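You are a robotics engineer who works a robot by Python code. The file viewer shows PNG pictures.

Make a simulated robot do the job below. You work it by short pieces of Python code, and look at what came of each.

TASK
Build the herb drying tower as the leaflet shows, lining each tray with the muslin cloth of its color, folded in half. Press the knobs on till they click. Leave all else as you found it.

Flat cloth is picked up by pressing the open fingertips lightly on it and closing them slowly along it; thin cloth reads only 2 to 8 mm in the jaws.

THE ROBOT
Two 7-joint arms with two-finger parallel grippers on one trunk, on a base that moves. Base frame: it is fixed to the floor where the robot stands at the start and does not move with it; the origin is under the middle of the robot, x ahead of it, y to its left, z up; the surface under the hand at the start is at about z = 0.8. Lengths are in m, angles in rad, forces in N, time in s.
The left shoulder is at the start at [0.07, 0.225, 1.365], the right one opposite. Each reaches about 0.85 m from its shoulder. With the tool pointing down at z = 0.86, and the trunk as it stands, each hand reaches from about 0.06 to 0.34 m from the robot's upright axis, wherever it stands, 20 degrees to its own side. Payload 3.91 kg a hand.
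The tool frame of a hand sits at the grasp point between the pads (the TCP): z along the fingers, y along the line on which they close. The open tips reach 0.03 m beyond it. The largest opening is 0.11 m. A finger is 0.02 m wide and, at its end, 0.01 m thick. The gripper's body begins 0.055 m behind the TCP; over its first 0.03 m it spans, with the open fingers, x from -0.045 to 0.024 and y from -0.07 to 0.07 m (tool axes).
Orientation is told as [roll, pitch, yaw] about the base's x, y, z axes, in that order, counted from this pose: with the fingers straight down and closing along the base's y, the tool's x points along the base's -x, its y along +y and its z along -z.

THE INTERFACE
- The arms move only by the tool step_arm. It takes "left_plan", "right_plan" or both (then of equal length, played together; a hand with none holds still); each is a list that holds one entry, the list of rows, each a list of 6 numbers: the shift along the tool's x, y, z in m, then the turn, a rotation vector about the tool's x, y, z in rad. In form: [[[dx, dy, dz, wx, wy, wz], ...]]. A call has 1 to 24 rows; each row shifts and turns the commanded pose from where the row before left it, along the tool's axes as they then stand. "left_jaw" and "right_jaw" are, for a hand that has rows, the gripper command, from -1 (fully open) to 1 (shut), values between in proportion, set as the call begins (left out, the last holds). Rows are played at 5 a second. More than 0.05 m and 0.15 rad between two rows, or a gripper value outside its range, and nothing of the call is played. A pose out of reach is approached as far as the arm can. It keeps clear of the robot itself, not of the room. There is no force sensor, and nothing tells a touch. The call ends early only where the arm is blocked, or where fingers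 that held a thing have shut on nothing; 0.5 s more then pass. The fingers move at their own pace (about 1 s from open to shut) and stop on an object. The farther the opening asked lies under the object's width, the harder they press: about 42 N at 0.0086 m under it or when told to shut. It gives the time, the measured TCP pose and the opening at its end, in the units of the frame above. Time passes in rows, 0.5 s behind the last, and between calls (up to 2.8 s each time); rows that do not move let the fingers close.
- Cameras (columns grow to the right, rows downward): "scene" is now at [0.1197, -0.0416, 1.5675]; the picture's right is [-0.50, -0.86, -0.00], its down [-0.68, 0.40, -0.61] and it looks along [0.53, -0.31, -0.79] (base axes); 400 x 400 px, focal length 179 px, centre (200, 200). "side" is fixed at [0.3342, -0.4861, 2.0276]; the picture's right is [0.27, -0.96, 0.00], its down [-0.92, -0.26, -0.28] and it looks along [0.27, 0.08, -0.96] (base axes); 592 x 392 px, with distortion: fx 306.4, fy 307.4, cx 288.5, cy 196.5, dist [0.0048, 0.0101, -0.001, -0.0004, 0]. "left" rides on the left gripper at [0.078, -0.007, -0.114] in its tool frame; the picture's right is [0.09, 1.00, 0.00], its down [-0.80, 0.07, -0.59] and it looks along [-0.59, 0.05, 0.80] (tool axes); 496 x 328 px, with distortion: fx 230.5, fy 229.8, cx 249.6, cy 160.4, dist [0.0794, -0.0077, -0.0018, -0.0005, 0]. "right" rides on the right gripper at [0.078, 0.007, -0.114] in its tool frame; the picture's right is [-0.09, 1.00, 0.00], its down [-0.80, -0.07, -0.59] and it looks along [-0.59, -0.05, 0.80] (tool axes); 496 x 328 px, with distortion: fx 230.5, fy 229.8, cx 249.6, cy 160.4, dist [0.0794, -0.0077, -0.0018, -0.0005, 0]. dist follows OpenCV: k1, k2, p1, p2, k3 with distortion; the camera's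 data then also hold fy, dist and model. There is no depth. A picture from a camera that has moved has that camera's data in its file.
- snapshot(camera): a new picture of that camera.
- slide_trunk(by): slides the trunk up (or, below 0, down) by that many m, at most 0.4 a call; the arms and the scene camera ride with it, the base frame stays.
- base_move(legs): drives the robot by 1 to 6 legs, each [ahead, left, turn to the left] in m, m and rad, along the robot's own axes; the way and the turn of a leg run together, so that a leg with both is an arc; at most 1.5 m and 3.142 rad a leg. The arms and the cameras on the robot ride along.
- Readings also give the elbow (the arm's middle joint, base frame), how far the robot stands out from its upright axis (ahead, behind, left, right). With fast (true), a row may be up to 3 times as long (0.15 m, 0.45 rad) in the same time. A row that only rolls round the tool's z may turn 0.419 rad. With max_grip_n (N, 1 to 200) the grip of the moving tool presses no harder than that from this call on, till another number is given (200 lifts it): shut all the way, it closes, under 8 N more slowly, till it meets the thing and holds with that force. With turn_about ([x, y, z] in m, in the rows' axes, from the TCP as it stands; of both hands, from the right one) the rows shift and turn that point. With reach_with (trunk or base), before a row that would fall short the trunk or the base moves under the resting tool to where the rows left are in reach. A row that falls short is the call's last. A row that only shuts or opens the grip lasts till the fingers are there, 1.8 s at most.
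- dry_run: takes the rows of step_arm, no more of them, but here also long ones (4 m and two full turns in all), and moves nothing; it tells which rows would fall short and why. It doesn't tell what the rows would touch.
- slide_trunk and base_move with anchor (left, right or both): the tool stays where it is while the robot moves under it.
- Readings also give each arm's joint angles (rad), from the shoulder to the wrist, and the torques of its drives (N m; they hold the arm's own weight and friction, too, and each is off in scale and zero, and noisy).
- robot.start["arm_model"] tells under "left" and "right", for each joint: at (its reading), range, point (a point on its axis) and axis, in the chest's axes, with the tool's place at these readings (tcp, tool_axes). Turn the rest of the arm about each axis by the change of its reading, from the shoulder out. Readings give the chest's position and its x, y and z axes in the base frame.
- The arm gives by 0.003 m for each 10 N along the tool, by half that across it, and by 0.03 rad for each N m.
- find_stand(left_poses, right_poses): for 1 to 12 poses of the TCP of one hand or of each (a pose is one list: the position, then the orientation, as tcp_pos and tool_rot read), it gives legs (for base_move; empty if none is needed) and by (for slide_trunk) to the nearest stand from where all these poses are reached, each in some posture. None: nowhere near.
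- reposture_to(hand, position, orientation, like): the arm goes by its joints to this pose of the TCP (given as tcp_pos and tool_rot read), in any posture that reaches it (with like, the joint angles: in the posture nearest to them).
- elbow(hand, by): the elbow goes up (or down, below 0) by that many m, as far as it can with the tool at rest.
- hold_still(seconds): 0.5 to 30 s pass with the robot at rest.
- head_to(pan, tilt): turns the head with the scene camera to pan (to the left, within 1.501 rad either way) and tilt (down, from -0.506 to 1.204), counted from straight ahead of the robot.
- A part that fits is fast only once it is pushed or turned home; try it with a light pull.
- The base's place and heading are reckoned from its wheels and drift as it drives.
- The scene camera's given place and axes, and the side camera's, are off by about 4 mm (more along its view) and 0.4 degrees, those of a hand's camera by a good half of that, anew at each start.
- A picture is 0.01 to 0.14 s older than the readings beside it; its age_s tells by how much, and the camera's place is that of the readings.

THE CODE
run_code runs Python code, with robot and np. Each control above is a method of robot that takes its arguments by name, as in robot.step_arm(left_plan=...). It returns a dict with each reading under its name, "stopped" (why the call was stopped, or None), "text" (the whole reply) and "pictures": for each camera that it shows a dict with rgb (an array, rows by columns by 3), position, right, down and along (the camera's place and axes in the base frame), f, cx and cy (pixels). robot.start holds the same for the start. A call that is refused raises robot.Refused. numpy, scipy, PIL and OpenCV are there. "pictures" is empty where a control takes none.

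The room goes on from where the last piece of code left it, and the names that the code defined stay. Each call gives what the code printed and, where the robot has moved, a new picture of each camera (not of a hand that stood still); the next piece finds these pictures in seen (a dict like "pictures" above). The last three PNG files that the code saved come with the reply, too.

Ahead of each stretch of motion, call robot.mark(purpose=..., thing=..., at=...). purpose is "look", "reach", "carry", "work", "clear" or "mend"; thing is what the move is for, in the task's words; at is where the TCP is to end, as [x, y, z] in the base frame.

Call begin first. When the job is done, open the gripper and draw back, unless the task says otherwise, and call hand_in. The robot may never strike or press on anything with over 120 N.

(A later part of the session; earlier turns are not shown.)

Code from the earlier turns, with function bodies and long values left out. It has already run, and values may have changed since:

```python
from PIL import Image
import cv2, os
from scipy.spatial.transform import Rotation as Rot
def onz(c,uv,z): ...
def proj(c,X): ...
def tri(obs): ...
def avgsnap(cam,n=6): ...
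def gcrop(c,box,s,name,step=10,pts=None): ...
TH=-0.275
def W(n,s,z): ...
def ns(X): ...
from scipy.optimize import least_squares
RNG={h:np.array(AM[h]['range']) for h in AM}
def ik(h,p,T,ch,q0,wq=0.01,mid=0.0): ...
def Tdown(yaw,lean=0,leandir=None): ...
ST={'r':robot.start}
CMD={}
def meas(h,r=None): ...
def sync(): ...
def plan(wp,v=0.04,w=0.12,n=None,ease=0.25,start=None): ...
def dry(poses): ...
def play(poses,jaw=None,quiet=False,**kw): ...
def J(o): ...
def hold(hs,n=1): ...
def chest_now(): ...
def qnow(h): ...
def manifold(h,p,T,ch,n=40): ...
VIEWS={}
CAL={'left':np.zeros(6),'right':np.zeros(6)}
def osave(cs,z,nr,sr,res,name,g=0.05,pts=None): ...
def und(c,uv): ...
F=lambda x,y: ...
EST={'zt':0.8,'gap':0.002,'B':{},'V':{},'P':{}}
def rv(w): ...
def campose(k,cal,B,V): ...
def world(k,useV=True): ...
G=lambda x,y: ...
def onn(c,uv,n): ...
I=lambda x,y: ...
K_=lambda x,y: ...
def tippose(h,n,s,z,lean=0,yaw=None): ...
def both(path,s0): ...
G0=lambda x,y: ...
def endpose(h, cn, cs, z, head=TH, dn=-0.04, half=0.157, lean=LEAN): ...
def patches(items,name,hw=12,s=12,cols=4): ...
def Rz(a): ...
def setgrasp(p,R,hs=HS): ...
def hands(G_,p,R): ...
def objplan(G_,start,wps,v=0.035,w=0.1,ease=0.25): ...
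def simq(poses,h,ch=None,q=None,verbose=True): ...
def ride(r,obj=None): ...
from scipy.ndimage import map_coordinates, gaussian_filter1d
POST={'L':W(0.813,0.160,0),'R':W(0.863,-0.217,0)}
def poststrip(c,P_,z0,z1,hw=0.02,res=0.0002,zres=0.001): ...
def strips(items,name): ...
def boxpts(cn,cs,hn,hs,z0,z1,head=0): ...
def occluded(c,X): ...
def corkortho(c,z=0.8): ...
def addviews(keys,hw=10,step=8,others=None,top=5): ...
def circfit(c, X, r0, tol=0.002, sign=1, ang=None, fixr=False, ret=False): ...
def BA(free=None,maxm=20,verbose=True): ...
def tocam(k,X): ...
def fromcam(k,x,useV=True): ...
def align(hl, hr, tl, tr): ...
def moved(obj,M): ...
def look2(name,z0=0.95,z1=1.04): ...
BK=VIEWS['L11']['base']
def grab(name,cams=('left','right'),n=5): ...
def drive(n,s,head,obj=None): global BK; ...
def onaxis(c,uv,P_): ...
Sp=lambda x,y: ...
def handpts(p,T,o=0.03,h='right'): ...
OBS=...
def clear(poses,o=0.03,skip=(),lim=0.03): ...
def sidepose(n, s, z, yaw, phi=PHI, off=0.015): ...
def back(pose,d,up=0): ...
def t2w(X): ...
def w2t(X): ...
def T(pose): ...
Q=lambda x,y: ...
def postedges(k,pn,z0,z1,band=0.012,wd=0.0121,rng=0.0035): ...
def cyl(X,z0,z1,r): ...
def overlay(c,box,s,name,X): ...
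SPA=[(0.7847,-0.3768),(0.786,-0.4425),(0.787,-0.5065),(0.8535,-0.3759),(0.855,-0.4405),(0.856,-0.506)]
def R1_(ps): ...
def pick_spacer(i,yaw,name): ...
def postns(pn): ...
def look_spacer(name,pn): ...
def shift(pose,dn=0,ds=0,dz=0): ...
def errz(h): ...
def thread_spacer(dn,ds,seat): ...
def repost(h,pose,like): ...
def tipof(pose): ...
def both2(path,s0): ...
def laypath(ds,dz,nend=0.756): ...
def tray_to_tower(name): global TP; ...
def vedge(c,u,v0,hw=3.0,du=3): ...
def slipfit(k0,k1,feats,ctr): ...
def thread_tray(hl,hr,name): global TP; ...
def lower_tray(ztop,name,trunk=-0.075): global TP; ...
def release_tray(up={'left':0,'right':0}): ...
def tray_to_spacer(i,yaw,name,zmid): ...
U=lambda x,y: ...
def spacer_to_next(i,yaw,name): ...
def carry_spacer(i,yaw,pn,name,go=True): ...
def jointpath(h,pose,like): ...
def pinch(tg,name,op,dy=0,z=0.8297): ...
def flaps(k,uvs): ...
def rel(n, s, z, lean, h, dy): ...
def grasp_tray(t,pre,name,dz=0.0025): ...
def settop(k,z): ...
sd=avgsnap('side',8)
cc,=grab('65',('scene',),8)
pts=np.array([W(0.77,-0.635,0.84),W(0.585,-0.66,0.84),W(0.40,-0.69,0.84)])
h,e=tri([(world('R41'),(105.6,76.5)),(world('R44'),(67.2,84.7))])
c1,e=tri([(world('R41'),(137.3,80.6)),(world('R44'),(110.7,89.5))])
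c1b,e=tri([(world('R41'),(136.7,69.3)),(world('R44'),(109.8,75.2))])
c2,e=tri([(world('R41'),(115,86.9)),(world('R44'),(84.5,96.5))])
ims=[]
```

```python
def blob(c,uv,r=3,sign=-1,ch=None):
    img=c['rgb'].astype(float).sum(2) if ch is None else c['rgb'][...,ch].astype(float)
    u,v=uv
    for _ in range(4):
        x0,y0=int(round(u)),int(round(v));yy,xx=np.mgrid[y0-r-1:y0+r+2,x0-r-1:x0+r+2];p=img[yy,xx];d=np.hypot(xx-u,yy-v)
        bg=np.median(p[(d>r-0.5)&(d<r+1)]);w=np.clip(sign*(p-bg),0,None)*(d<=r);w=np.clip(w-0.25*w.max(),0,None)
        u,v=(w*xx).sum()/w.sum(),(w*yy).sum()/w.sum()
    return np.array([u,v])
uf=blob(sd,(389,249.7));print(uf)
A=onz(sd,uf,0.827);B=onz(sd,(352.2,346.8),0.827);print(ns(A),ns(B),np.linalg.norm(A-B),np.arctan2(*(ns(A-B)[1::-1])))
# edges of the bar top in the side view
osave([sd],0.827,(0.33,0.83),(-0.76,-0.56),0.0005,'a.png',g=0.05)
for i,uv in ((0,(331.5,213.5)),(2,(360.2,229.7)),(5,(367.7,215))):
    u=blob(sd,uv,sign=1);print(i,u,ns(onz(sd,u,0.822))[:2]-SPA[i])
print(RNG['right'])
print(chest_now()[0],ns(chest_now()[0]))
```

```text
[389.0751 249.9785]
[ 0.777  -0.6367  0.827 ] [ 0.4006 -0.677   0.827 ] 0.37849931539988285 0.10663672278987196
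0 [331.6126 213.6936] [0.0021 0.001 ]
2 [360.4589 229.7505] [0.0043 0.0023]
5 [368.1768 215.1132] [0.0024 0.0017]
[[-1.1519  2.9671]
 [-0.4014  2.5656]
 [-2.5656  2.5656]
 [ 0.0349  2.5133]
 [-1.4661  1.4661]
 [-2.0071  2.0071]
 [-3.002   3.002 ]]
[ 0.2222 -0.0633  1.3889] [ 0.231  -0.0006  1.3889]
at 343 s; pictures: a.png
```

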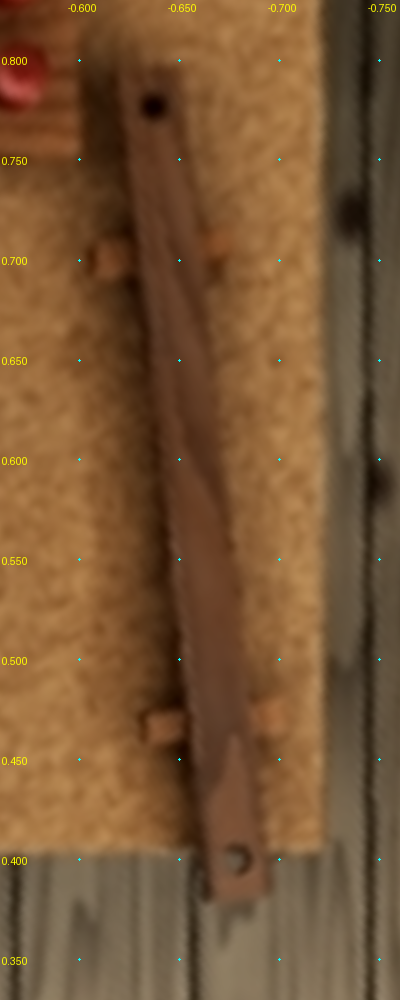

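```python
BH=0.107;HF=np.array([0.7704,-0.6362]);BC=HF-0.1905*np.array([np.cos(BH),np.sin(BH)])
TC=ns((POST['L']+POST['R'])/2)[:2];d_=ns(POST['L']-POST['R']);THD=np.arctan2(d_[1],d_[0]);print(BC,TC,THD,np.linalg.norm(d_))
ch=chest_now()
for phi in (0.0,0.2,0.4):
    print('phi',phi,'pick');manifold('right',*T(sidepose(*BC,0.821,BH,phi,0.018)),ch,16)
    print(' place hi');manifold('right',*T(sidepose(*TC,1.10,THD,phi,0.018)),ch,16)
    print(' place lo');manifold('right',*T(sidepose(*TC,1.049,THD,phi,0.018)),ch,16)
```

```text
[ 0.581  -0.6565] [ 0.8372 -0.0302] 1.6925112278722163 0.38088946626549147
phi 0.0 pick
   [ 0.5   0.45  0.99  0.6   0.53 -1.2  -1.66] m 0.57 elb [ 0.43 -0.37  1.16]
   [ 0.33  0.48  0.89  0.7  -0.09 -1.28 -1.02] m 0.67 elb [ 0.39 -0.38  1.15]
   [ 0.3   0.55  0.84  0.66 -0.37 -1.25 -0.72] m 0.62 elb [ 0.38 -0.39  1.16]
   [ 0.54  0.85  0.04  0.18 -0.94 -0.68  0.03] m 0.15 elb [ 0.41 -0.45  1.23]
   [ 0.8   0.87 -1.54  0.21 -0.93  0.42  0.93] m 0.17 elb [ 0.44 -0.44  1.24]
   [ 1.01  1.02 -2.23  0.62 -0.49  0.59  1.53] m 0.33 elb [ 0.43 -0.47  1.29]
 place hi
   [ 0.79 -0.31 -0.06  1.1  -0.45 -1.96 -1.01] m 0.05 elb [ 0.51 -0.13  1.2 ]
   [ 0.79 -0.22 -0.33  1.13  0.23 -1.95 -1.53] m 0.06 elb [ 0.52 -0.15  1.2 ]
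   [ 0.9  -0.18 -0.57  0.99  0.91 -2.01 -2.05] m 0.0 elb [ 0.54 -0.16  1.22]
   [ 1.69 -0.06 -1.95  0.72 -1.4   0.37  0.67] m 0.07 elb [ 0.59 -0.19  1.42]
 place lo
   [ 0.74 -0.26 -0.11  1.04 -0.45 -1.83 -1.  ] m 0.14 elb [ 0.51 -0.14  1.19]
   [ 0.82 -0.23 -0.49  0.93  0.86 -1.85 -2.04] m 0.16 elb [ 0.52 -0.15  1.2 ]
   [ 0.73 -0.23 -0.3   1.07  0.16 -1.83 -1.48] m 0.17 elb [ 0.5  -0.15  1.18]
   [ 0.74 -0.22 -0.37  1.05  0.38 -1.83 -1.65] m 0.17 elb [ 0.51 -0.15  1.19]
   [ 1.48 -0.09 -1.63  0.52 -1.47  0.    0.49] m 0.0 elb [ 0.59 -0.18  1.36]
   [ 1.6  -0.09 -2.01  0.68 -1.3   0.36  0.68] m 0.16 elb [ 0.59 -0.18  1.39]
phi 0.2 pick
   [ 0.5   0.38  1.27  0.75  0.49 -1.18 -1.85] m 0.72 elb [ 0.43 -0.35  1.15]
   [ 0.29  0.43  1.13  0.79 -0.32 -1.22 -0.98] m 0.76 elb [ 0.38 -0.37  1.14]
   [ 0.22  0.54  1.    0.7  -0.65 -1.11 -0.59] m 0.66 elb [ 0.36 -0.39  1.15]
   [ 0.33  1.   -0.44  0.49 -0.97 -0.03  0.53] m 0.45 elb [ 0.37 -0.47  1.24]
   [ 0.37  1.06 -0.71  0.55 -0.89  0.13  0.71] m 0.52 elb [ 0.37 -0.48  1.25]
   [ 0.59  1.17 -1.38  0.71 -0.61  0.37  1.13] m 0.67 elb [ 0.37 -0.49  1.28]
   [ 0.87  1.19 -1.95  0.79 -0.34  0.47  1.45] m 0.61 elb [ 0.39 -0.5   1.3 ]
 place hi
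   [ 0.76 -0.37  0.14  1.15 -0.45 -1.94 -1.13] m 0.03 elb [ 0.5  -0.12  1.2 ]
   [ 0.75 -0.28 -0.13  1.17  0.25 -1.93 -1.64] m 0.08 elb [ 0.51 -0.14  1.19]
   [ 0.86 -0.22 -0.37  1.02  0.94 -2.   -2.18] m 0.01 elb [ 0.53 -0.15  1.21]
   [ 1.54  0.1  -1.54  0.74 -1.47  0.13  0.52] m 0.0 elb [ 0.6  -0.23  1.38]
   [ 1.65  0.11 -1.82  0.85 -1.31  0.38  0.66] m 0.15 elb [ 0.6  -0.24  1.41]
 place lo
   [ 0.71 -0.33  0.11  1.08 -0.48 -1.82 -1.1 ] m 0.08 elb [ 0.5  -0.13  1.19]
   [ 0.69 -0.29 -0.09  1.12  0.15 -1.81 -1.59] m 0.11 elb [ 0.49 -0.14  1.18]
   [ 0.7  -0.28 -0.15  1.09  0.37 -1.82 -1.76] m 0.12 elb [ 0.5  -0.14  1.18]
   [ 0.78 -0.27 -0.27  0.97  0.87 -1.83 -2.17] m 0.13 elb [ 0.51 -0.14  1.2 ]
   [ 1.38  0.06 -1.33  0.62 -1.47 -0.11  0.39] m 0.0 elb [ 0.59 -0.22  1.34]
   [ 1.57  0.08 -1.87  0.81 -1.22  0.37  0.65] m 0.24 elb [ 0.6  -0.23  1.38]
phi 0.4 pick
   [ 0.44  0.33  1.47  0.85  0.02 -1.24 -1.6 ] m 0.73 elb [ 0.41 -0.34  1.14]
   [ 0.27  0.42  1.33  0.76 -0.57 -1.14 -0.94] m 0.73 elb [ 0.37 -0.37  1.14]
   [ 0.11  0.68  0.84  0.56 -0.96 -0.67 -0.26] m 0.51 elb [ 0.33 -0.43  1.17]
   [ 0.05  0.95 -0.01  0.6  -0.91  0.01  0.38] m 0.56 elb [ 0.32 -0.47  1.22]
   [ 0.04  1.03 -0.24  0.65 -0.82  0.15  0.56] m 0.62 elb [ 0.32 -0.48  1.23]
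   [ 0.07  1.1  -0.49  0.72 -0.69  0.27  0.76] m 0.68 elb [ 0.32 -0.49  1.25]
   [ 0.19  1.2  -0.91  0.8  -0.46  0.39  1.06] m 0.76 elb [ 0.33 -0.5   1.27]
   [ 0.28  1.23 -1.11  0.82 -0.35  0.42  1.18] m 0.79 elb [ 0.33 -0.5   1.28]
   [ 0.69  1.26 -1.86  0.85 -0.01  0.46  1.55] m 0.7 elb [ 0.36 -0.5   1.3 ]
 place hi
   [ 1.82 -0.4   2.46  0.86  1.33  0.34  2.6 ] m 0.0 elb [ 0.57 -0.12  1.44]
   [ 0.74 -0.4   0.22  1.19 -0.12 -1.92 -1.48] m 0.0 elb [ 0.5  -0.11  1.2 ]
   [ 1.82 -0.4   2.46  0.86  1.32  0.34  2.6 ] m 0.0 elb [ 0.57 -0.12  1.44]
   [ 0.74 -0.4   0.22  1.19 -0.12 -1.92 -1.48] m 0.0 elb [ 0.5  -0.11  1.2 ]
   [ 0.74 -0.35  0.08  1.18  0.26 -1.92 -1.76] m 0.05 elb [ 0.5  -0.12  1.19]
   [ 0.83 -0.27 -0.16  1.03  0.96 -1.99 -2.3 ] m 0.02 elb [ 0.52 -0.14  1.21]
   [ 1.43  0.2  -1.31  0.77 -1.47  0.1   0.42] m 0.0 elb [ 0.59 -0.27  1.35]
   [ 1.6   0.24 -1.74  0.92 -1.22  0.46  0.62] m 0.24 elb [ 0.59 -0.28  1.39]
 place lo
   [ 1.68 -0.4   2.36  0.77  1.3   0.25  2.62] m 0.0 elb [ 0.58 -0.12  1.41]
   [ 0.75 -0.39  0.4   1.05 -0.65 -1.82 -1.09] m 0.01 elb [ 0.5  -0.12  1.2 ]
   [ 0.71 -0.39  0.31  1.1  -0.38 -1.81 -1.31] m 0.01 elb [ 0.49 -0.12  1.19]
   [ 0.69 -0.36  0.14  1.12  0.14 -1.81 -1.71] m 0.04 elb [ 0.49 -0.12  1.18]
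   [ 0.7  -0.35  0.08  1.1   0.36 -1.81 -1.88] m 0.05 elb [ 0.49 -0.12  1.19]
   [ 0.77 -0.32 -0.03  0.99  0.86 -1.83 -2.29] m 0.08 elb [ 0.51 -0.13  1.2 ]
   [ 1.28  0.14 -1.09  0.64 -1.47 -0.13  0.26] m 0.0 elb [ 0.58 -0.25  1.31]
   [ 1.34  0.17 -1.3   0.7  -1.4   0.06  0.34] m 0.07 elb [ 0.59 -0.26  1.33]
   [ 1.52  0.21 -1.79  0.87 -1.13  0.45  0.61] m 0.33 elb [ 0.59 -0.27  1.37]
at 343 s; pictures: none, as the robot has not moved
```

```python
KN=[np.array([0.788,-0.5675]),np.array([0.840,-0.5665])]
def chest_at(n,s,dh,z):
    p0,R0_=chest_now();x,y,hd=ST['r']['robot x, y, heading'];o=np.array([x,y,0])
    return (W(n,s,0)+Rz(dh)@(p0-o)*[1,1,0]+[0,0,z],Rz(dh)@R0_)
def best(pose,ch,q0):
    q,e,er,m,el=ik('right',*T(pose),ch,np.array(q0),0.002,0.02)
    return (round(m,2) if e<0.001 and er<0.01 else -1),q
keyp={'bpick':(sidepose(*BC,0.821,BH,0.15,0.018),[0.3,0.45,1.1,0.8,-0.2,-1.2,-1.0]),
 'bhi':(sidepose(*TC,1.097,THD,0.15,0.018),[0.75,-0.25,-0.2,1.15,0.2,-1.9,-1.6]),
 'blo':(sidepose(*TC,1.049,THD,0.15,0.018),[0.75,-0.25,-0.2,1.15,0.2,-1.8,-1.6]),
 'k0':(sidepose(*KN[0],0.827,-0.3,0.6,0.018),[0.3,0.35,0.35,0.8,-0.3,-0.5,0.1]),
 'k1':(sidepose(*KN[1],0.827,-0.3,0.6,0.018),[0.3,0.35,0.35,0.8,-0.3,-0.5,0.1]),
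 'kR':(sidepose(*postns('R'),1.105,0,0.6,0.018),[0.22,0.09,0,1.9,-0.13,-1.4,0.2]),
 'kL':(sidepose(*postns('L'),1.105,0.55,0.6,0.018),[0.6,0,-0.9,1.5,0,-1.3,0.6])}
for st in [(0.224,-0.004,0,1.3885),(0.224,-0.004,0,1.42),(0.224,-0.004,0,1.445),(0.224,-0.1,0,1.3885),(0.224,-0.1,0,1.42),(0.224,-0.1,0,1.445),(0.224,-0.15,0.1,1.445),(0.224,-0.1,0.2,1.445),(0.26,-0.1,0.1,1.445)]:
    ch=chest_at(*st);print(st,{k:best(p,ch,q)[0] for k,(p,q) in keyp.items()})
```

```text
(0.224, -0.004, 0, 1.3885) {'bpick': 0.75, 'bhi': 0.07, 'blo': 0.14, 'k0': 0.68, 'k1': 0.22, 'kR': 0.41, 'kL': 0.25}
(0.224, -0.004, 0, 1.42) {'bpick': 0.55, 'bhi': 0.14, 'blo': 0.13, 'k0': 0.44, 'k1': -1, 'kR': 0.44, 'kL': 0.28}
(0.224, -0.004, 0, 1.445) {'bpick': 0.29, 'bhi': 0.14, 'blo': 0.14, 'k0': -1, 'k1': -1, 'kR': 0.45, 'kL': 0.31}
(0.224, -0.1, 0, 1.3885) {'bpick': 0.51, 'bhi': -1, 'blo': 0.03, 'k0': 0.65, 'k1': 0.68, 'kR': 0.46, 'kL': 0.04}
(0.224, -0.1, 0, 1.42) {'bpick': 0.62, 'bhi': 0.06, 'blo': 0.09, 'k0': 0.66, 'k1': 0.58, 'kR': 0.47, 'kL': 0.05}
(0.224, -0.1, 0, 1.445) {'bpick': 0.61, 'bhi': 0.06, 'blo': 0.09, 'k0': 0.67, 'k1': 0.3, 'kR': 0.48, 'kL': 0.05}
(0.224, -0.15, 0.1, 1.445) {'bpick': 0.53, 'bhi': 0.09, 'blo': 0.12, 'k0': 0.62, 'k1': 0.65, 'kR': 0.55, 'kL': 0.0}
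(0.224, -0.1, 0.2, 1.445) {'bpick': 0.6, 'bhi': 0.18, 'blo': 0.16, 'k0': 0.72, 'k1': 0.61, 'kR': 0.56, 'kL': 0.3}
(0.26, -0.1, 0.1, 1.445) {'bpick': 0.59, 'bhi': 0.12, 'blo': 0.1, 'k0': 0.67, 'k1': 0.71, 'kR': 0.57, 'kL': 0.23}
at 343 s; pictures: none, as the robot has not moved
```

```python
BOFF=0.018
def barpose(n,s,z,head,phi,roll=0):
    p,T_=sidepose(n,s,z,head,phi,BOFF);c=W(n,s,z);Rr=Rot.from_rotvec(Rz(TH+head)[:,0]*-roll).as_matrix()
    return (c+Rr@(p-c),Rr@T_)
def barpts(pose,phi):
    p,T_=pose;T00=Tdown(0,phi,np.array([1.,0,0]));Rb=T_@T00.T;c=p+BOFF*T_[:,2]
    return c+np.array([[x,y,z] for x in np.linspace(-0.213,0.213,43) for y in(-0.016,0,0.016) for z in(-0.006,0.006)])@Rb.T
def barclear(ps,phi,lim=0.05):
    res={}
    for i,q in enumerate(ps):
        X=barpts((t2w(q[0]),q[1]),phi)
        for nm,(cn,cs,hn,hs,z0,z1,hd) in OBS.items():
            if nm in('bar','table'): continue
            qq=np.abs((X-W(cn,cs,(z0+z1)/2))@Rz(TH+hd))-[hn,hs,(z1-z0)/2];d=(np.linalg.norm(np.maximum(qq,0),axis=1)+np.minimum(qq.max(1),0))
            if d.min()<res.get(nm,(9,))[0]: res[nm]=(round(float(d.min()),3),i)
    print('bar clear',{k:v for k,v in res.items() if v[0]<lim})
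OBS.pop('stack',None);OBS.pop('stackears',None);OBS.pop('spacers',None)
OBS['bar']=(*BC,0.213,0.016,0.8,0.827,BH)
c=CMD['right']
for phi in(0.0,0.15):
    g=T(barpose(*BC,0.821,BH,phi))
    w1=[back(c,0.055,0.004),T(sidepose(0.70,-0.05,1.09,0.3,0.75)),T(sidepose(0.62,-0.45,1.02,0.15,0.4)),back(g,0.09),g]
    p1=plan(R1_(w1),v=0.04)['right']
    w2=[T(barpose(*x)) for x in[(*BC,0.87,BH,phi),(0.64,-0.57,1.01,0.45,phi),(0.735,-0.37,1.10,1.0,phi),(0.805,-0.15,1.108,1.5,phi),(*TC,1.097,THD,phi)]]
    p2=plan(R1_(w2),v=0.04,start={'right':g})['right']
    lo=T(barpose(*TC,1.049,THD,phi))
    seq=p1[2::4]+[g]+p2[1::2]+[p2[-1],lo];print(len(p1),len(p2),len(seq))
    dry({'right':seq});clear({'right':p1},0.06,skip=('bar',));barclear(p2,phi)
    ch=chest_now();q=np.array([0.3,0.45,1.1,0.8,-0.2,-1.2,-1.0])
    for x in p2[::4]+[p2[-1]]:
        q,e,er,m,el=ik('right',*x,ch,q,0.002,0.02);print(q.round(2),round(m,2),round(e,4),ns(el).round(2))
```

```text
34 28 25
25 rows: every row is in reach
right clear {'table': (0.009, 33, 0), 'postL': (0.021, 0, 20), 'tower': (0.008, 0, 3), 'spL': (0.011, 1, 18)}
bar clear {'postL': (0.018, 26), 'postR': (0.018, 26), 'knobs': (0.038, 2), 'spL': (0.048, 26), 'spR': (0.044, 13)}
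[ 0.32  0.49  0.89  0.72 -0.13 -1.29 -0.97] 0.68 0.0 [ 0.39 -0.38  1.15]
[ 0.28  0.42  0.94  1.01 -0.18 -1.51 -0.98] 0.49 0.0 [ 0.38 -0.36  1.14]
[ 0.31  0.29  0.78  1.45 -0.07 -1.87 -1.19] 0.13 0.0 [ 0.4  -0.32  1.12]
[ 0.34  0.18  0.49  1.69 -0.   -2.01 -1.31] 0.0 0.0101 [ 0.41 -0.29  1.12]
[ 0.4   0.07  0.18  1.72 -0.   -2.01 -1.33] 0.0 0.0165 [ 0.43 -0.25  1.12]
[ 0.56 -0.07 -0.1   1.52 -0.   -2.01 -1.36] 0.0 0.0119 [ 0.47 -0.2   1.15]
[ 0.75 -0.17 -0.35  1.2   0.31 -1.98 -1.58] 0.02 0.0 [ 0.51 -0.17  1.19]
[ 0.8  -0.21 -0.38  1.11  0.38 -1.95 -1.64] 0.06 0.0 [ 0.52 -0.16  1.2 ]
34 28 25
25 rows: every row is in reach
right clear {'table': (0.008, 33, 2), 'postL': (0.021, 0, 20), 'tower': (0.008, 0, 3), 'spL': (0.011, 1, 18)}
bar clear {'postL': (0.018, 26), 'postR': (0.018, 26), 'knobs': (0.038, 2), 'spL': (0.048, 26), 'spR': (0.044, 13)}
[ 0.3   0.42  1.08  0.8  -0.23 -1.26 -1.02] 0.75 0.0 [ 0.38 -0.36  1.14]
[ 0.3   0.36  1.12  1.07 -0.28 -1.48 -1.03] 0.53 0.0 [ 0.38 -0.35  1.13]
[ 0.37  0.21  0.94  1.49 -0.11 -1.84 -1.28] 0.16 0.0 [ 0.41 -0.3   1.12]
[ 0.39  0.09  0.63  1.71 -0.   -2.01 -1.42] 0.0 0.0073 [ 0.42 -0.27  1.12]
[ 0.42 -0.03  0.32  1.74 -0.   -2.01 -1.43] 0.0 0.0138 [ 0.43 -0.22  1.12]
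[ 0.55 -0.15  0.04  1.54 -0.   -2.01 -1.44] 0.0 0.0094 [ 0.47 -0.18  1.15]
[ 0.73 -0.21 -0.23  1.23  0.4  -1.97 -1.72] 0.03 0.0 [ 0.51 -0.16  1.18]
[ 0.78 -0.24 -0.27  1.13  0.49 -1.94 -1.8 ] 0.07 0.0 [ 0.51 -0.15  1.2 ]
at 343 s; pictures: scene, side
```

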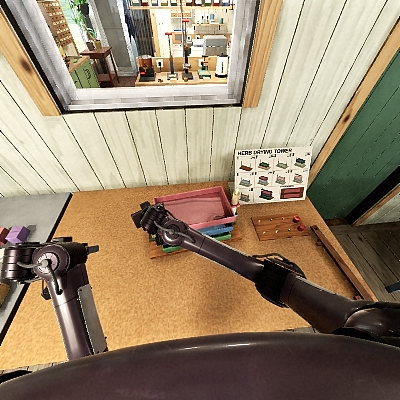

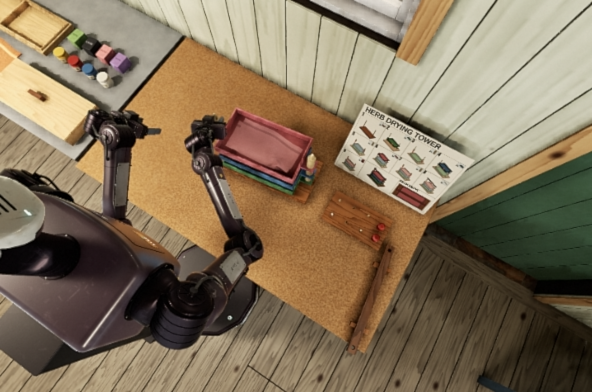

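```python
phi=0.0;c=CMD['right']
g=T(barpose(*BC,0.821,BH,phi))
w1=[back(c,0.055,0.006),T(sidepose(0.715,-0.05,1.085,0.3,0.8)),T(sidepose(0.665,-0.42,1.0,0.1,0.55)),back(g,0.085)]
pp=plan(R1_(w1),v=0.042,ease=0.2);r=dry(pp);clear(pp,0.044,skip=('bar',))
ch=chest_now();q=qnow('right');ms=[]
for x in pp['right'][::2]:
    q,e,er,m,el=ik('right',*x,ch,q,0.01,0.02);ms.append((round(m,2),round(q[5],2)))
print(ms)
if 'every row' in r['text'] and min(m for m,_ in ms)>0.15:
    robot.mark(purpose='clear',thing='spacer',at=w1[0][0].tolist())
    play(hold(['right']),jaw=J(0.042),quiet=True)
    P_=pp['right'];k=6
    play(R1_(P_[:k]),quiet=True) if False else None
    robot.mark(purpose='reach',thing='top bar',at=g[0].tolist())
    n_=len(P_);k=max(6,n_-24)
    play(R1_(P_[:k]),quiet=True);play(R1_(P_[k:]),jaw=J(0.058))
    cR,=grab('66',('right',))
    overlay(world('R66'),(100,0,400,220),4,'a.png',barpts((t2w(g[0]),g[1]),0)[1::2])
```

```text
27 rows: every row is in reach
right clear {'postL': (0.013, 0, 20), 'tower': (0.01, 0, 3), 'spL': (0.003, 1, 18)}
[(0.42, np.float64(-0.94)), (0.47, np.float64(-1.04)), (0.57, np.float64(-1.15)), (0.52, np.float64(-1.23)), (0.33, np.float64(-1.23)), (0.25, np.float64(-1.24)), (0.22, np.float64(-1.07)), (0.27, np.float64(-0.82)), (0.35, np.float64(-0.63)), (0.35, np.float64(-0.46)), (0.34, np.float64(-0.27)), (0.27, np.float64(-0.21)), (0.21, np.float64(-0.23)), (0.21, np.float64(-0.2))]
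t 351.3 stopped None base [0.215, -0.0644, -0.286] chest z 1.3876
left [0.6507 0.3403 1.0597] open 0.0716 err(nsz mm) [ 0.7  0.3 -0.3] rot [ 0.004 -0.003  0.002] q [-0.04 -0.17  0.28  2.2   1.17 -1.59 -1.49] elb [0.3  0.18 1.09]
right [ 0.5791 -0.6595  0.9238] open 0.0582 err(nsz mm) [-0.7 -0.2 -0.2] rot [-0.001 -0.005 -0.006] q [ 0.31  1.14 -0.31  0.78 -1.28 -0.3   0.75] elb [ 0.35 -0.5   1.27]
at 351 s; pictures: scene, right, side, a.png
```

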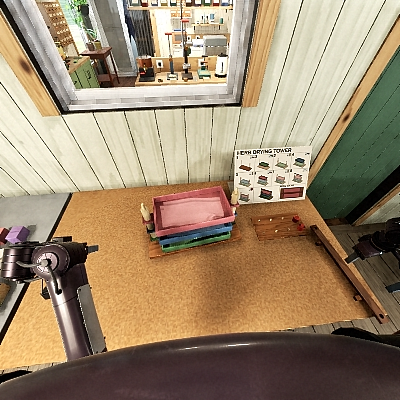

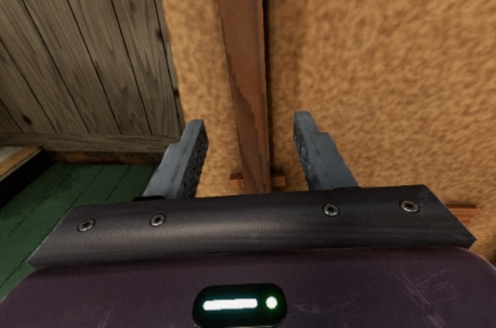

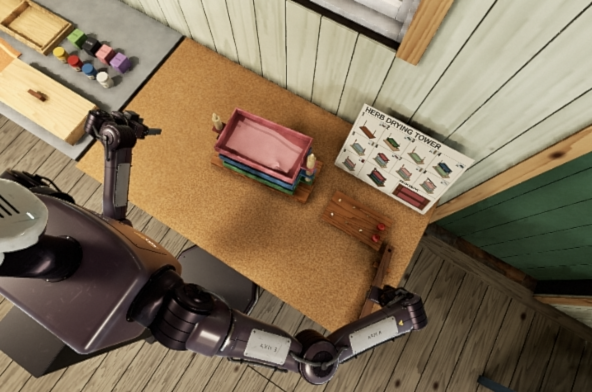

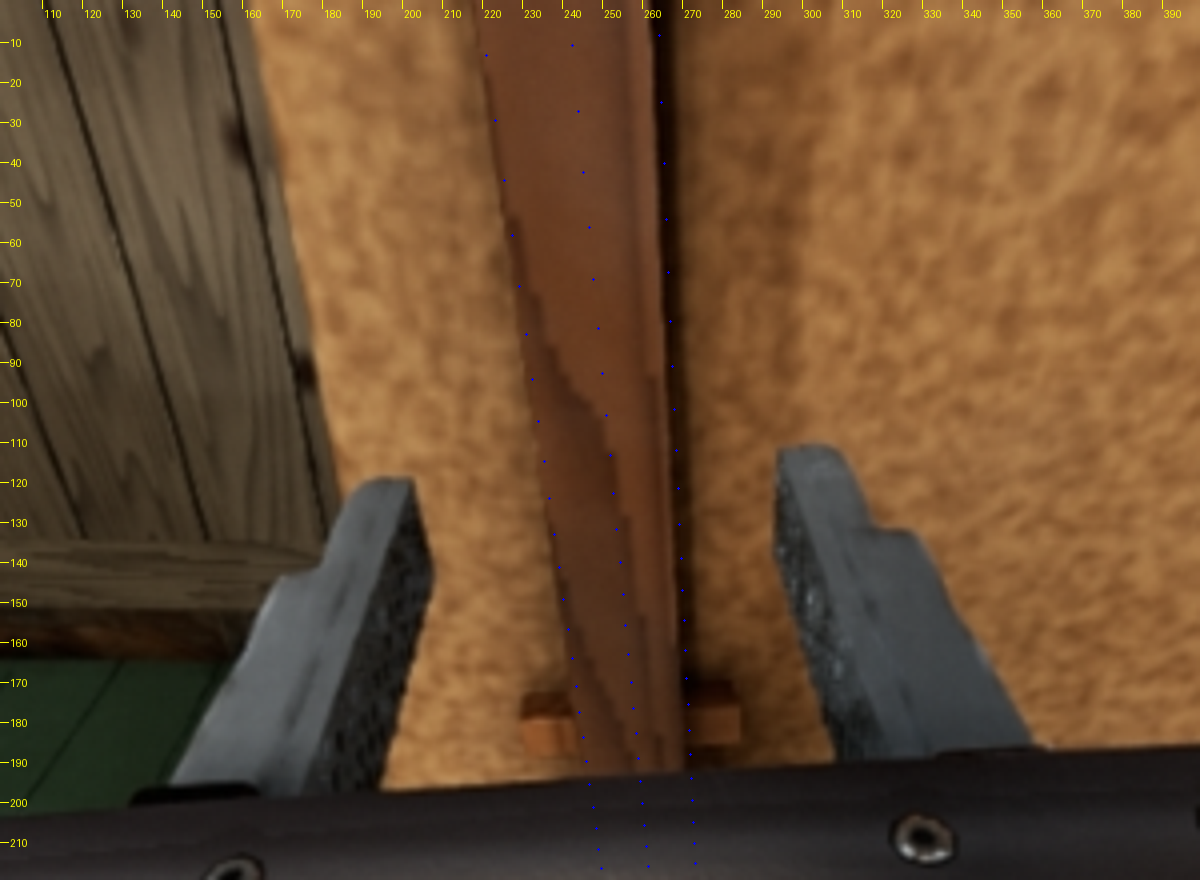

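```python
def baredges(w,c0,head,z,xs,hw=0.015,tol=0.004,sides=(1,-1),col=None):
    # c0 world xyz, head world heading; returns per side the offsets of the strongest edge
    ex=Rz(head)[:,0];ey=Rz(head)[:,1];img=w['rgb'].astype(np.float32);out={}
    for sg in sides:
        ys=sg*hw+np.arange(-tol,tol,0.0001);X=np.r_[c0[:2],z]+xs[:,None,None]*ex+ys[None,:,None]*ey
        uv=proj(w,X.reshape(-1,3)).reshape(len(xs),len(ys),2).astype(np.float32)
        pr=cv2.remap(img,uv[...,0],uv[...,1],cv2.INTER_CUBIC);g=np.linalg.norm(gaussian_filter1d(pr,4,axis=1,order=1,mode='nearest'),axis=2)
        y=ys[g.argmax(1)];s=least_squares(lambda a:(a[0]+a[1]*xs-y)/0.0002,[np.median(y),0],loss='cauchy',x_scale=0.001)
        out[sg]=s.x;print(sg,'off %.4f slope %.4f'%tuple(s.x),'mad mm %.2f'%(np.median(np.abs(s.fun))*0.2))
    return out
w=world('R66')
e=baredges(w,W(*BC,0),TH+BH,0.827,np.arange(-0.07,0.095,0.002))
addviews(['R66','R59','R63'])
```

```text
1 off 0.0143 slope -0.0025 mad mm 0.11
-1 off -0.0177 slope -0.0023 mad mm 0.19
Traceback (most recent call last):
  File "code112", line 13, in <module>
    addviews(['R66','R59','R63'])
    ~~~~~~~~^^^^^^^^^^^^^^^^^^^^^
  File "code37", line 25, in addviews
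    CO[k]=corkortho(VIEWS[k]);cand=[]
          ~~~~~~~~~^^^^^^^^^^
  File "code37", line 13, in corkortho
    d=cc(c);u,v=gridmap(d,z,NR,SR,RES);hsv=cv2.cvtColor(cv2.GaussianBlur(c['rgb'],(0,0),1.2),cv2.COLOR_RGB2HSV)
TypeError: 'dict' object is not callable
at 351 s; pictures: none, as the robot has not moved
```

```python
import linecache,re
defs={}
for fn,v in linecache.cache.items():
    if fn.startswith('code'):
        src=''.join(v[2]) if len(v)>2 else ''
        for m in re.finditer(r'^def (\w+)\(.*?(?=^\S|\Z)',src,re.S|re.M): defs[m.group(1)]=(fn,m.group(0))
bad=[k for k in defs if not callable(globals().get(k))];print(bad)
C65=cc
for k in bad: print(defs[k])
```

```text
['cc']
('code13', "def cc(c,cal=None):\n    x=(cal or CAL).get(c.get('cam'))\n    if x is None: return c\n    R=Rc(c);d=dict(c);d['position']=c['position']+R@x[:3];R2_=R@Rot.from_rotvec(x[3:]).as_matrix()\n    d['right'],d['down'],d['along']=R2_.T;return d\n")
at 351 s; pictures: none, as the robot has not moved
```

```python
exec(defs['cc'][1])
addviews(['R66'])
BC=BC+(-0.0017)*np.array([-np.sin(BH),np.cos(BH)]);BH=0.1046;print(BC)
phi=0.0;g=T(barpose(*BC,0.821,BH,phi))
def carrywp(roll):
    return [T(barpose(*x)) for x in[(*BC,0.865,BH,phi),(0.65,-0.575,1.0,0.45,phi,roll*0.5),(0.755,-0.375,1.10,1.0,phi,roll),(0.815,-0.15,1.108,1.5,phi,roll*0.55),(*TC,1.095,THD,phi)]]
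for roll in(0,0.3):
    p2=plan(R1_(carrywp(roll)),v=0.04,start={'right':g})['right'];lo=T(barpose(*TC,1.049,THD,phi))
    dry({'right':[g]+p2[1::2]+[p2[-1],lo]});barclear(p2,phi)
    q=qnow('right');ch=chest_now()
    for i,x in enumerate([g]+p2+[lo]):
        q,e,er,m,el=ik('right',*x,ch,q,0.01,0.02)
        if i%3==0 or i>=len(p2): print(q.round(2),round(m,2),round(e,4),ns(el).round(2))
```

```text
{('R0', 'R66'): 131, ('R50', 'R66'): 11, ('R1', 'R66'): 5}
[ 0.5812 -0.6582]
17 rows: every row is in reach
bar clear {'postL': (0.016, 26), 'postR': (0.016, 26), 'knobs': (0.04, 2), 'spL': (0.046, 26), 'spR': (0.045, 13)}
[ 0.51  0.85  0.03  0.23 -0.97 -0.67  0.08] 0.19 0.0001 [ 0.41 -0.45  1.23]
[ 0.34  0.84  0.3   0.47 -1.07 -0.85  0.14] 0.4 0.0 [ 0.38 -0.46  1.21]
[ 0.29  0.72  0.72  0.77 -1.32 -1.28  0.14] 0.15 0.0 [ 0.37 -0.44  1.18]
[ 0.5   0.27  1.01  1.29 -0.95 -1.92 -0.55] 0.09 0.0 [ 0.44 -0.33  1.14]
[ 0.39  0.24  0.53  1.56 -0.01 -2.01 -1.28] 0.0 0.0023 [ 0.42 -0.31  1.13]
[ 0.44  0.15  0.31  1.65 -0.   -2.01 -1.31] 0.0 0.0138 [ 0.44 -0.28  1.13]
[ 0.5   0.05  0.09  1.61 -0.   -2.01 -1.33] 0.0 0.0144 [ 0.45 -0.25  1.13]
[ 0.61 -0.07 -0.1   1.46 -0.   -2.01 -1.35] 0.0 0.0101 [ 0.48 -0.21  1.15]
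[ 0.73 -0.18 -0.24  1.25  0.07 -1.99 -1.4 ] 0.01 0.0 [ 0.51 -0.17  1.18]
[ 0.78 -0.23 -0.32  1.12  0.2  -1.94 -1.5 ] 0.07 0.0 [ 0.51 -0.16  1.2 ]
[ 0.79 -0.23 -0.33  1.11  0.24 -1.93 -1.53] 0.07 0.0 [ 0.51 -0.15  1.2 ]
[ 0.74 -0.23 -0.33  1.05  0.25 -1.83 -1.54] 0.17 0.0 [ 0.51 -0.15  1.19]
17 rows: every row is in reach
bar clear {'postL': (0.016, 26), 'postR': (0.016, 14), 'knobs': (0.04, 2), 'spL': (0.046, 26), 'spR': (0.043, 13)}
[ 0.51  0.85  0.03  0.23 -0.97 -0.67  0.08] 0.19 0.0001 [ 0.41 -0.45  1.23]
[ 0.34  0.84  0.3   0.47 -1.06 -0.85  0.14] 0.4 0.0 [ 0.38 -0.46  1.21]
[ 0.23  0.71  0.71  0.86 -1.3  -1.24  0.17] 0.16 0.0 [ 0.36 -0.43  1.18]
[ 0.39  0.25  0.95  1.41 -1.03 -1.8  -0.43] 0.21 0.0 [ 0.41 -0.32  1.13]
[ 0.4   0.08  0.75  1.69 -0.75 -1.9  -0.77] 0.11 0.0 [ 0.42 -0.27  1.12]
[ 0.36  0.04  0.43  1.82 -0.5  -1.92 -0.96] 0.09 0.0 [ 0.42 -0.25  1.11]
[ 0.41  0.01  0.14  1.76 -0.28 -1.95 -1.11] 0.06 0.0 [ 0.43 -0.23  1.12]
[ 0.53 -0.06 -0.12  1.6  -0.07 -1.96 -1.28] 0.05 0.0 [ 0.46 -0.21  1.14]
[ 0.69 -0.16 -0.28  1.31  0.11 -1.96 -1.42] 0.05 0.0 [ 0.5  -0.18  1.17]
[ 0.78 -0.22 -0.33  1.12  0.23 -1.94 -1.52] 0.07 0.0 [ 0.51 -0.16  1.2 ]
[ 0.79 -0.23 -0.34  1.11  0.25 -1.93 -1.54] 0.07 0.0 [ 0.52 -0.15  1.2 ]
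[ 0.74 -0.23 -0.34  1.05  0.26 -1.83 -1.55] 0.17 0.0 [ 0.51 -0.15  1.19]
at 351 s; pictures: scene, side
```

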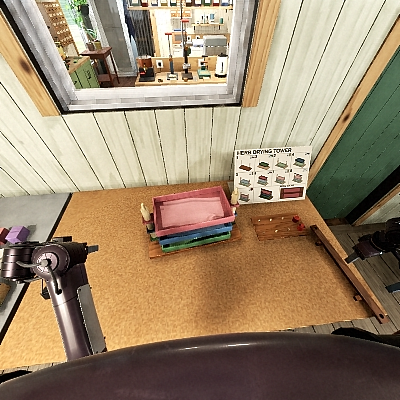

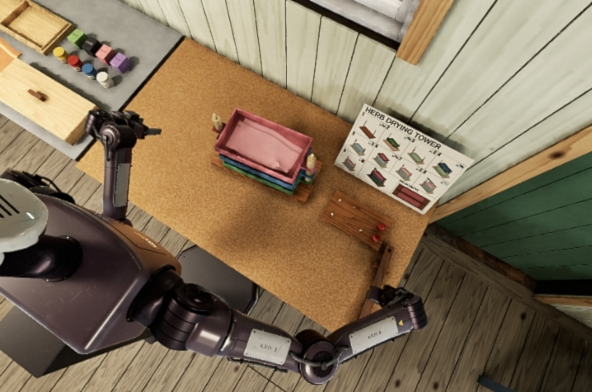

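```python
import copy
sv=copy.deepcopy((CAL,EST,POST))
BA(free=['R66'])
print(EST['V']['R66'],EST['V'].get('R0'))
for k,uv in (('R41',(105.6,76.5)),('R44',(67.2,84.7)),('R42',(62.5,114.4)),('R0',(32.8,203.4))):
    X,r_,m_,n_=circfit(world(k),np.r_[W(*HF,0)[:2],0.8272],0.007,0.003);print(k,ns(X),round(r_,4),round(m_,2),n_)
e=baredges(world('R66'),W(*BC,0),TH+BH,0.8272,np.arange(-0.07,0.095,0.002),0.016)
e=baredges(world('R0'),W(*BC,0),TH+BH,0.8272,np.arange(0.09,0.205,0.002),0.016)
print(ns(world('R66')['position']-world('R66',False)['position']))
```

```text
rms [0.45, 0, 0.58, 0.51, 0.68] zt 0.8002 gap 0.0012
CAL [-0.0016 -0.0008  0.0015 -0.0036 -0.0007  0.0026] [ 0.0002 -0.0006  0.0045  0.      0.0017 -0.0005]
B {(0.2149, -0.0644, -0.286): array([ 0.0024,  0.0025, -0.0006])}
posts [0.8141 0.1589 0.    ] [ 0.8603 -0.2192  0.    ] dist 0.3809 [0.0002 0.0001 0.0002 0.0001]
[ 0.0002  0.0005 -0.0002 -0.0001  0.0006 -0.0006] [ 0.0002  0.      0.0002 -0.0012 -0.001  -0.0003]
R41 [ 0.7713 -0.6365  0.8272] 0.007 0.23 48
R44 [ 0.7718 -0.6372  0.8272] 0.0071 0.21 48
R42 [ 0.7717 -0.6364  0.8272] 0.0071 0.27 48
R0 [ 0.7712 -0.6358  0.8272] 0.007 0.18 48
1 off 0.0164 slope -0.0008 mad mm 0.11
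-1 off -0.0155 slope 0.0000 mad mm 0.18
1 off 0.0177 slope 0.0019 mad mm 0.21
-1 off -0.0151 slope 0.0099 mad mm 0.37
[ 0.      0.0005 -0.0002]
at 351 s; pictures: none, as the robot has not moved
```

```python
HF=np.array([0.7714,-0.6364]);BC=np.array([0.5822,-0.6581]);BH=0.1045;phi=0.15
g=T(barpose(*BC,0.8212,BH,phi))
pp=plan(R1_([back(g,0.035),g]),v=0.025,ease=0.25);r=dry(pp);clear(pp,0.058,skip=('bar',))
if 'every row' in r['text']:
    robot.mark(purpose='reach',thing='top bar',at=g[0].tolist())
    play(pp)
    grab('67',('right',))
    if np.linalg.norm(meas('right')[0]-CMD['right'][0])<0.003:
        play(hold(['right']),jaw=1)
        grab('68',('right',));w=world('R68')
        e=baredges(w,W(*BC,0),TH+BH,0.8272,np.r_[np.arange(-0.075,-0.025,0.001),np.arange(0.05,0.09,0.001)],0.016,0.003)
        overlay(w,(100,0,400,220),4,'a.png',barpts((t2w(g[0]),g[1]),phi)[1::2])
```

```text
5 rows: every row is in reach
right clear {'table': (0.008, 4, 2)}
t 352.8 stopped None base [0.215, -0.0644, -0.286] chest z 1.3876
left [0.6503 0.3402 1.0599] open 0.0716 err(nsz mm) [ 0.3  0.2 -0.1] rot [ 0.004 -0.003  0.002] q [-0.04 -0.17  0.28  2.2   1.17 -1.58 -1.49] elb [0.3  0.18 1.09]
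right [ 0.578  -0.6617  0.8388] open 0.0582 err(nsz mm) [-0.3 -0.5 -0.2] rot [-0.003 -0.004 -0.001] q [ 0.32  0.99 -0.36  0.52 -1.01 -0.14  0.52] elb [ 0.36 -0.48  1.23]
t 353.8 stopped None base [0.215, -0.0644, -0.286] chest z 1.3876
left [0.6509 0.3402 1.0596] open 0.0716 err(nsz mm) [ 0.9  0.2 -0.4] rot [ 0.004 -0.003  0.002] q [-0.04 -0.17  0.28  2.2   1.17 -1.58 -1.49] elb [0.3  0.18 1.09]
right [ 0.5783 -0.6619  0.8385] open 0.0311 err(nsz mm) [-0.1 -0.8 -0.5] rot [ 0.002 -0.002 -0.003] q [ 0.33  0.99 -0.37  0.5  -1.01 -0.14  0.51] elb [ 0.37 -0.48  1.23]
1 off 0.0150 slope 0.0080 mad mm 0.15
-1 off -0.0171 slope -0.0024 mad mm 0.17
at 354 s; pictures: scene, right, side, a.png
```

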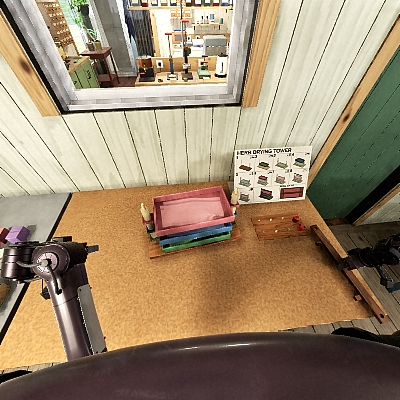

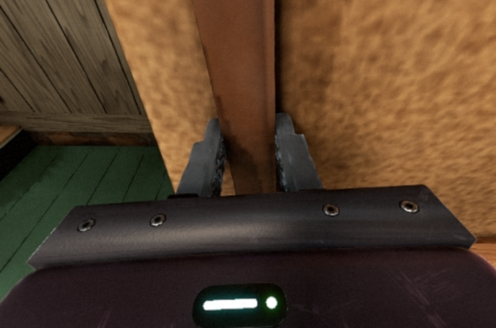

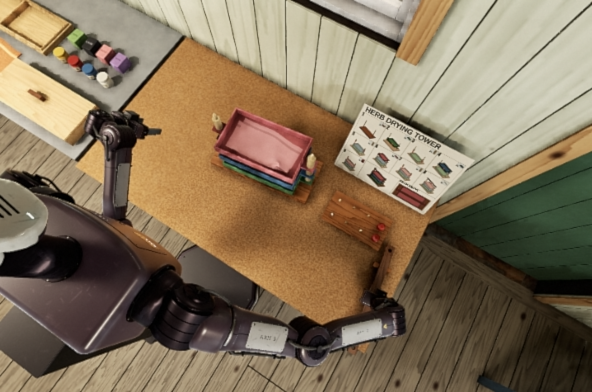

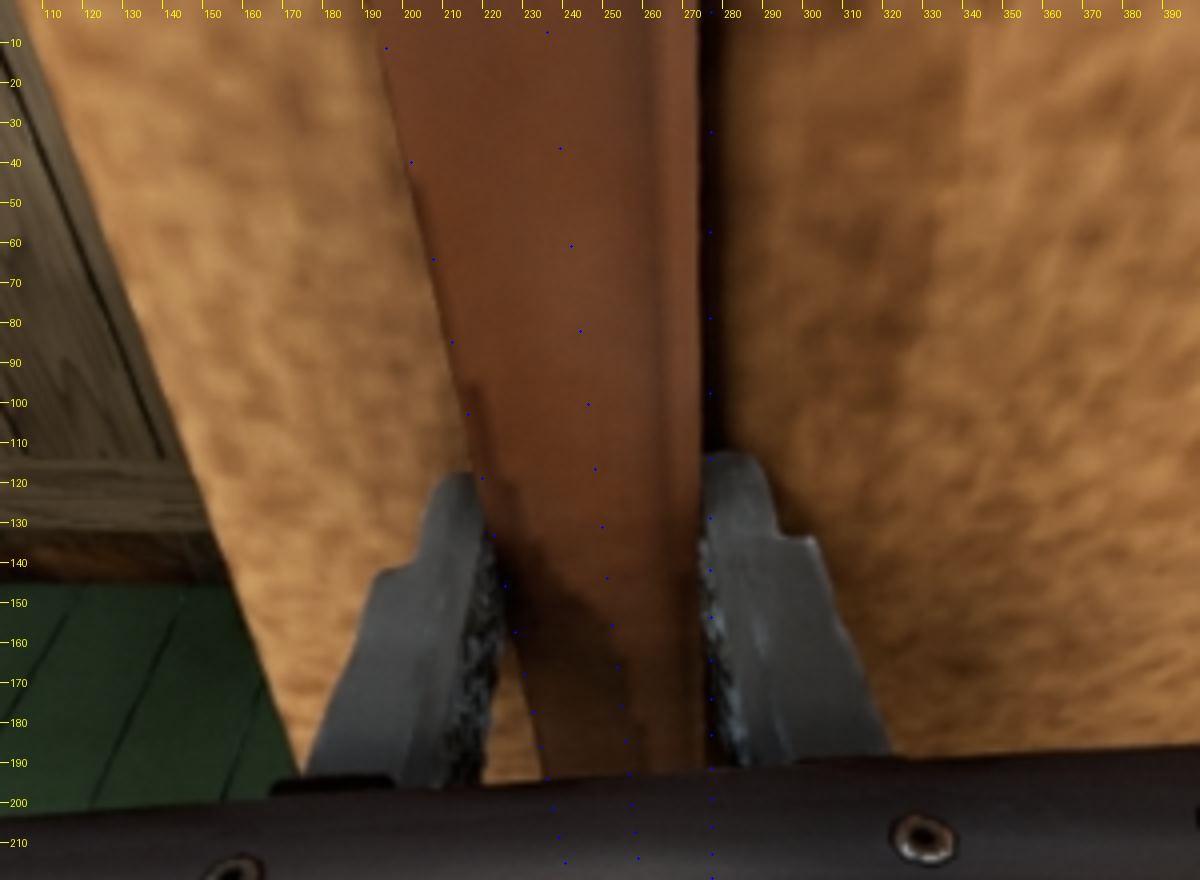

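```python
def wmeas(h):
    p,T_=meas(h);b=EST['B'][BK];return t2w(p),Rz(b[2])@T_
p,T_=wmeas('right');cb=W(*BC,0.8212)+(-0.001)*Rz(TH+BH)[:,1];Rb=Rz(TH+BH)
BG=(T_.T@(cb-p),T_.T@Rb);print(BG[0],Rot.from_matrix(BG[1]@Tdown(0,phi,np.array([1.,0,0]))).as_rotvec())
def bartool(n,s,z,head,roll=0):
    Rb=Rz(TH+head)@Rot.from_rotvec([-roll,0,0]).as_matrix();T_=Rb@BG[1].T;return T((W(n,s,z)-T_@BG[0],T_))
def barnow():
    p,T_=wmeas('right');return p+T_@BG[0],T_@BG[1]
wps=[bartool(*x) for x in[(*BC,0.865,BH),(0.65,-0.575,1.0,0.45,0.15),(0.755,-0.375,1.108,1.0,0.32),(0.815,-0.15,1.115,1.5,0.2),(*TC,1.096,THD)]]
pp=plan(R1_(wps),v=0.036,w=0.1);r=dry(pp);barclear(pp['right'],phi);clear(pp,0.031,skip=('bar',))
sd0=avgsnap('side',10);C0=avgsnap('scene',10)
if 'every row' in r['text']:
    robot.mark(purpose='carry',thing='top bar',at=bartool(*TC,1.049,THD)[0].tolist())
    r=play(pp)
    c_,R_=barnow();print([ns(c_+sg*0.19045*R_[:,0]-POST[k]).round(4) for sg,k in((1,'L'),(-1,'R'))],R_[:,2])
```

```text
[-0.0002 -0.0003  0.0175] [ 0.0015  0.002  -0.0031]
31 rows: every row is in reach
bar clear {'postL': (0.017, 30), 'postR': (0.016, 30), 'knobs': (0.04, 1), 'spL': (0.047, 30), 'spR': (0.046, 30)}
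right clear {'table': (0.01, 0, 3)}
STOPPED time_s: 359.5
left_tcp_pos: [0.7174, 0.15, 1.0604]
left_tool_rot: [0.005, -0.553, -0.276]
left_opening: 0.0716
left_joint angles: [-0.045, -0.176, 0.281, 2.201, 1.178, -1.583, -1.499]
left_joint torques: [7.17, 0.33, -0.32, 6.71, -0.51, 0.2, 0.06]
left_elbow: [0.339, 0.086, 1.092]
right_tcp_pos: [0.7037, -0.4244, 1.1317]
right_tool_rot: [-0.234, -0.145, 1.122]
right_opening: 0.0311
right_joint angles: [1.443, 0.812, -1.389, 1.595, -1.405, -0.192, 0.927]
right_joint torques: [15.8, -0.09, 9.33, 0.61, 0.65, -0.16, -0.09]
right_elbow: [0.376, -0.556, 1.364]
right joints allow a turn about the tool's z of: [2.094, -4.014]
trunk travel left (down, up): [-0.884, 0.056]
robot x, y, heading: [0.2149, -0.0645, -0.286]
stands out: [0.61, 0.26, 0.4, 0.5]
chest position: [0.2203, -0.0673, 1.3885]
chest axes: [[0.9603, -0.2791, -0.0028], [0.2791, 0.9603, 0.002], [0.0021, -0.0027, 1.0]]
head pan, tilt: [-0.101, 0.85]
stopped in row 8 (left hand): the arm was blocked (arm near the robot's body); the commanded pose is now the measured one
t 359.5 stopped stopped in row 8 (left hand): the arm was blocked (arm near the robot's body); the commanded pose is now the measured one base [0.2149, -0.0645, -0.286] chest z 1.3885
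left [0.6497 0.3392 1.0604] open 0.0716 err(nsz mm) [-0.3 -0.8  0.4] rot [ 0.003 -0.004  0.002] q [-0.04 -0.18  0.28  2.2   1.18 -1.58 -1.5 ] elb [0.3  0.17 1.09]
right [ 0.7925 -0.2174  1.1317] open 0.0311 err(nsz mm) [ -43.2 -181.7   18.4] rot [-0.076 -0.222 -0.327] q [ 1.44  0.81 -1.39  1.6  -1.4  -0.19  0.93] elb [ 0.51 -0.43  1.36]
[array([ 0.0237, -0.1853,  1.1142]), array([-0.1008, -0.18  ,  1.1156])] [-0.2034  0.1103  0.9729]
at 360 s; pictures: scene, right, side
```

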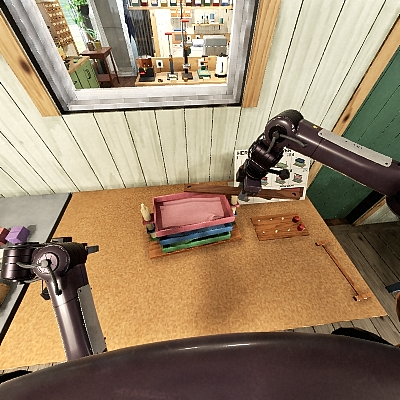

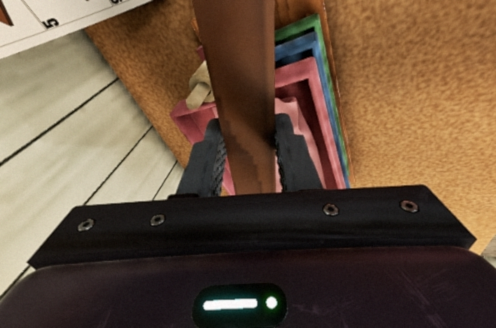

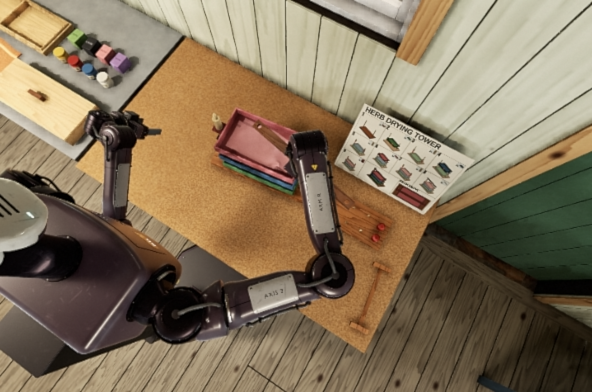

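```python
sync()
Lp=T((W(0.715,0.285,1.135),Tdown(TH-0.6,0.7,Rz(TH-0.6)[:,0])))
pl=plan({'left':[Lp]},v=0.03);r=dry(pl);clear(pl,0.072,lim=0.1)
q=qnow('left');ch=chest_now()
for x in pl['left']:
    q,e,er,m,el=ik('left',*x,ch,q,0.01,0.02);print(q.round(2),round(m,2),round(e,4),ns(el).round(2))
wps=[bartool(0.82,-0.12,1.11,1.54,0.15),bartool(*TC,1.096,THD)]
pp=plan(R1_(wps),v=0.03,w=0.1);r=dry(pp);barclear(pp['right'],phi)
q=qnow('right')
for x in pp['right']+[bartool(*TC,1.049,THD)]:
    q,e,er,m,el=ik('right',*x,ch,q,0.01,0.02);print(q.round(2),round(m,2),round(e,4),ns(el).round(2))
```

```text
7 rows: every row is in reach
left clear {}
[-0.04 -0.18  0.28  2.2   1.13 -1.59 -1.48] 0.22 0.0 [0.31 0.17 1.09]
[-0.   -0.17  0.28  2.19  1.11 -1.66 -1.53] 0.23 0.0 [0.32 0.18 1.09]
[ 0.04 -0.16  0.28  2.18  1.09 -1.74 -1.59] 0.25 0.0 [0.33 0.18 1.09]
[ 0.1  -0.14  0.29  2.16  1.06 -1.82 -1.66] 0.18 0.0 [0.35 0.19 1.09]
[ 0.15 -0.13  0.29  2.13  1.04 -1.9  -1.72] 0.1 0.0 [0.36 0.19 1.1 ]
[ 0.21 -0.12  0.29  2.1   1.02 -1.97 -1.77] 0.04 0.0 [0.38 0.19 1.1 ]
[ 0.22 -0.12  0.3   2.09  1.01 -1.99 -1.78] 0.02 0.0 [0.38 0.19 1.1 ]
9 rows: every row is in reach
bar clear {'postL': (0.017, 8), 'postR': (0.016, 8), 'spL': (0.047, 8), 'spR': (0.046, 8)}
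[ 1.63  0.8  -1.65  1.59 -1.28 -0.07  0.96] 0.19 0.0 [ 0.52 -0.43  1.4 ]
[ 1.75  0.72 -1.84  1.57 -1.19  0.04  1.  ] 0.28 0.0 [ 0.53 -0.41  1.43]
[ 1.82  0.62 -1.95  1.52 -1.12  0.13  1.02] 0.35 0.0 [ 0.54 -0.39  1.44]
[ 1.84  0.51 -2.01  1.45 -1.07  0.22  1.02] 0.39 0.0 [ 0.56 -0.36  1.45]
[ 1.85  0.4  -2.05  1.36 -1.05  0.31  1.01] 0.41 0.0 [ 0.57 -0.33  1.46]
[ 1.85  0.28 -2.1   1.24 -1.04  0.41  0.98] 0.42 0.0 [ 0.58 -0.3   1.46]
[ 1.83  0.16 -2.13  1.1  -1.05  0.52  0.95] 0.42 0.0 [ 0.59 -0.26  1.45]
[ 1.8   0.06 -2.16  0.99 -1.06  0.6   0.91] 0.4 0.0 [ 0.59 -0.23  1.45]
[ 1.79  0.03 -2.17  0.94 -1.07  0.63  0.89] 0.39 0.0 [ 0.59 -0.22  1.44]
[ 1.69  0.02 -2.16  0.88 -1.04  0.56  0.86] 0.4 0.0 [ 0.59 -0.22  1.41]
at 360 s; pictures: scene, side
```

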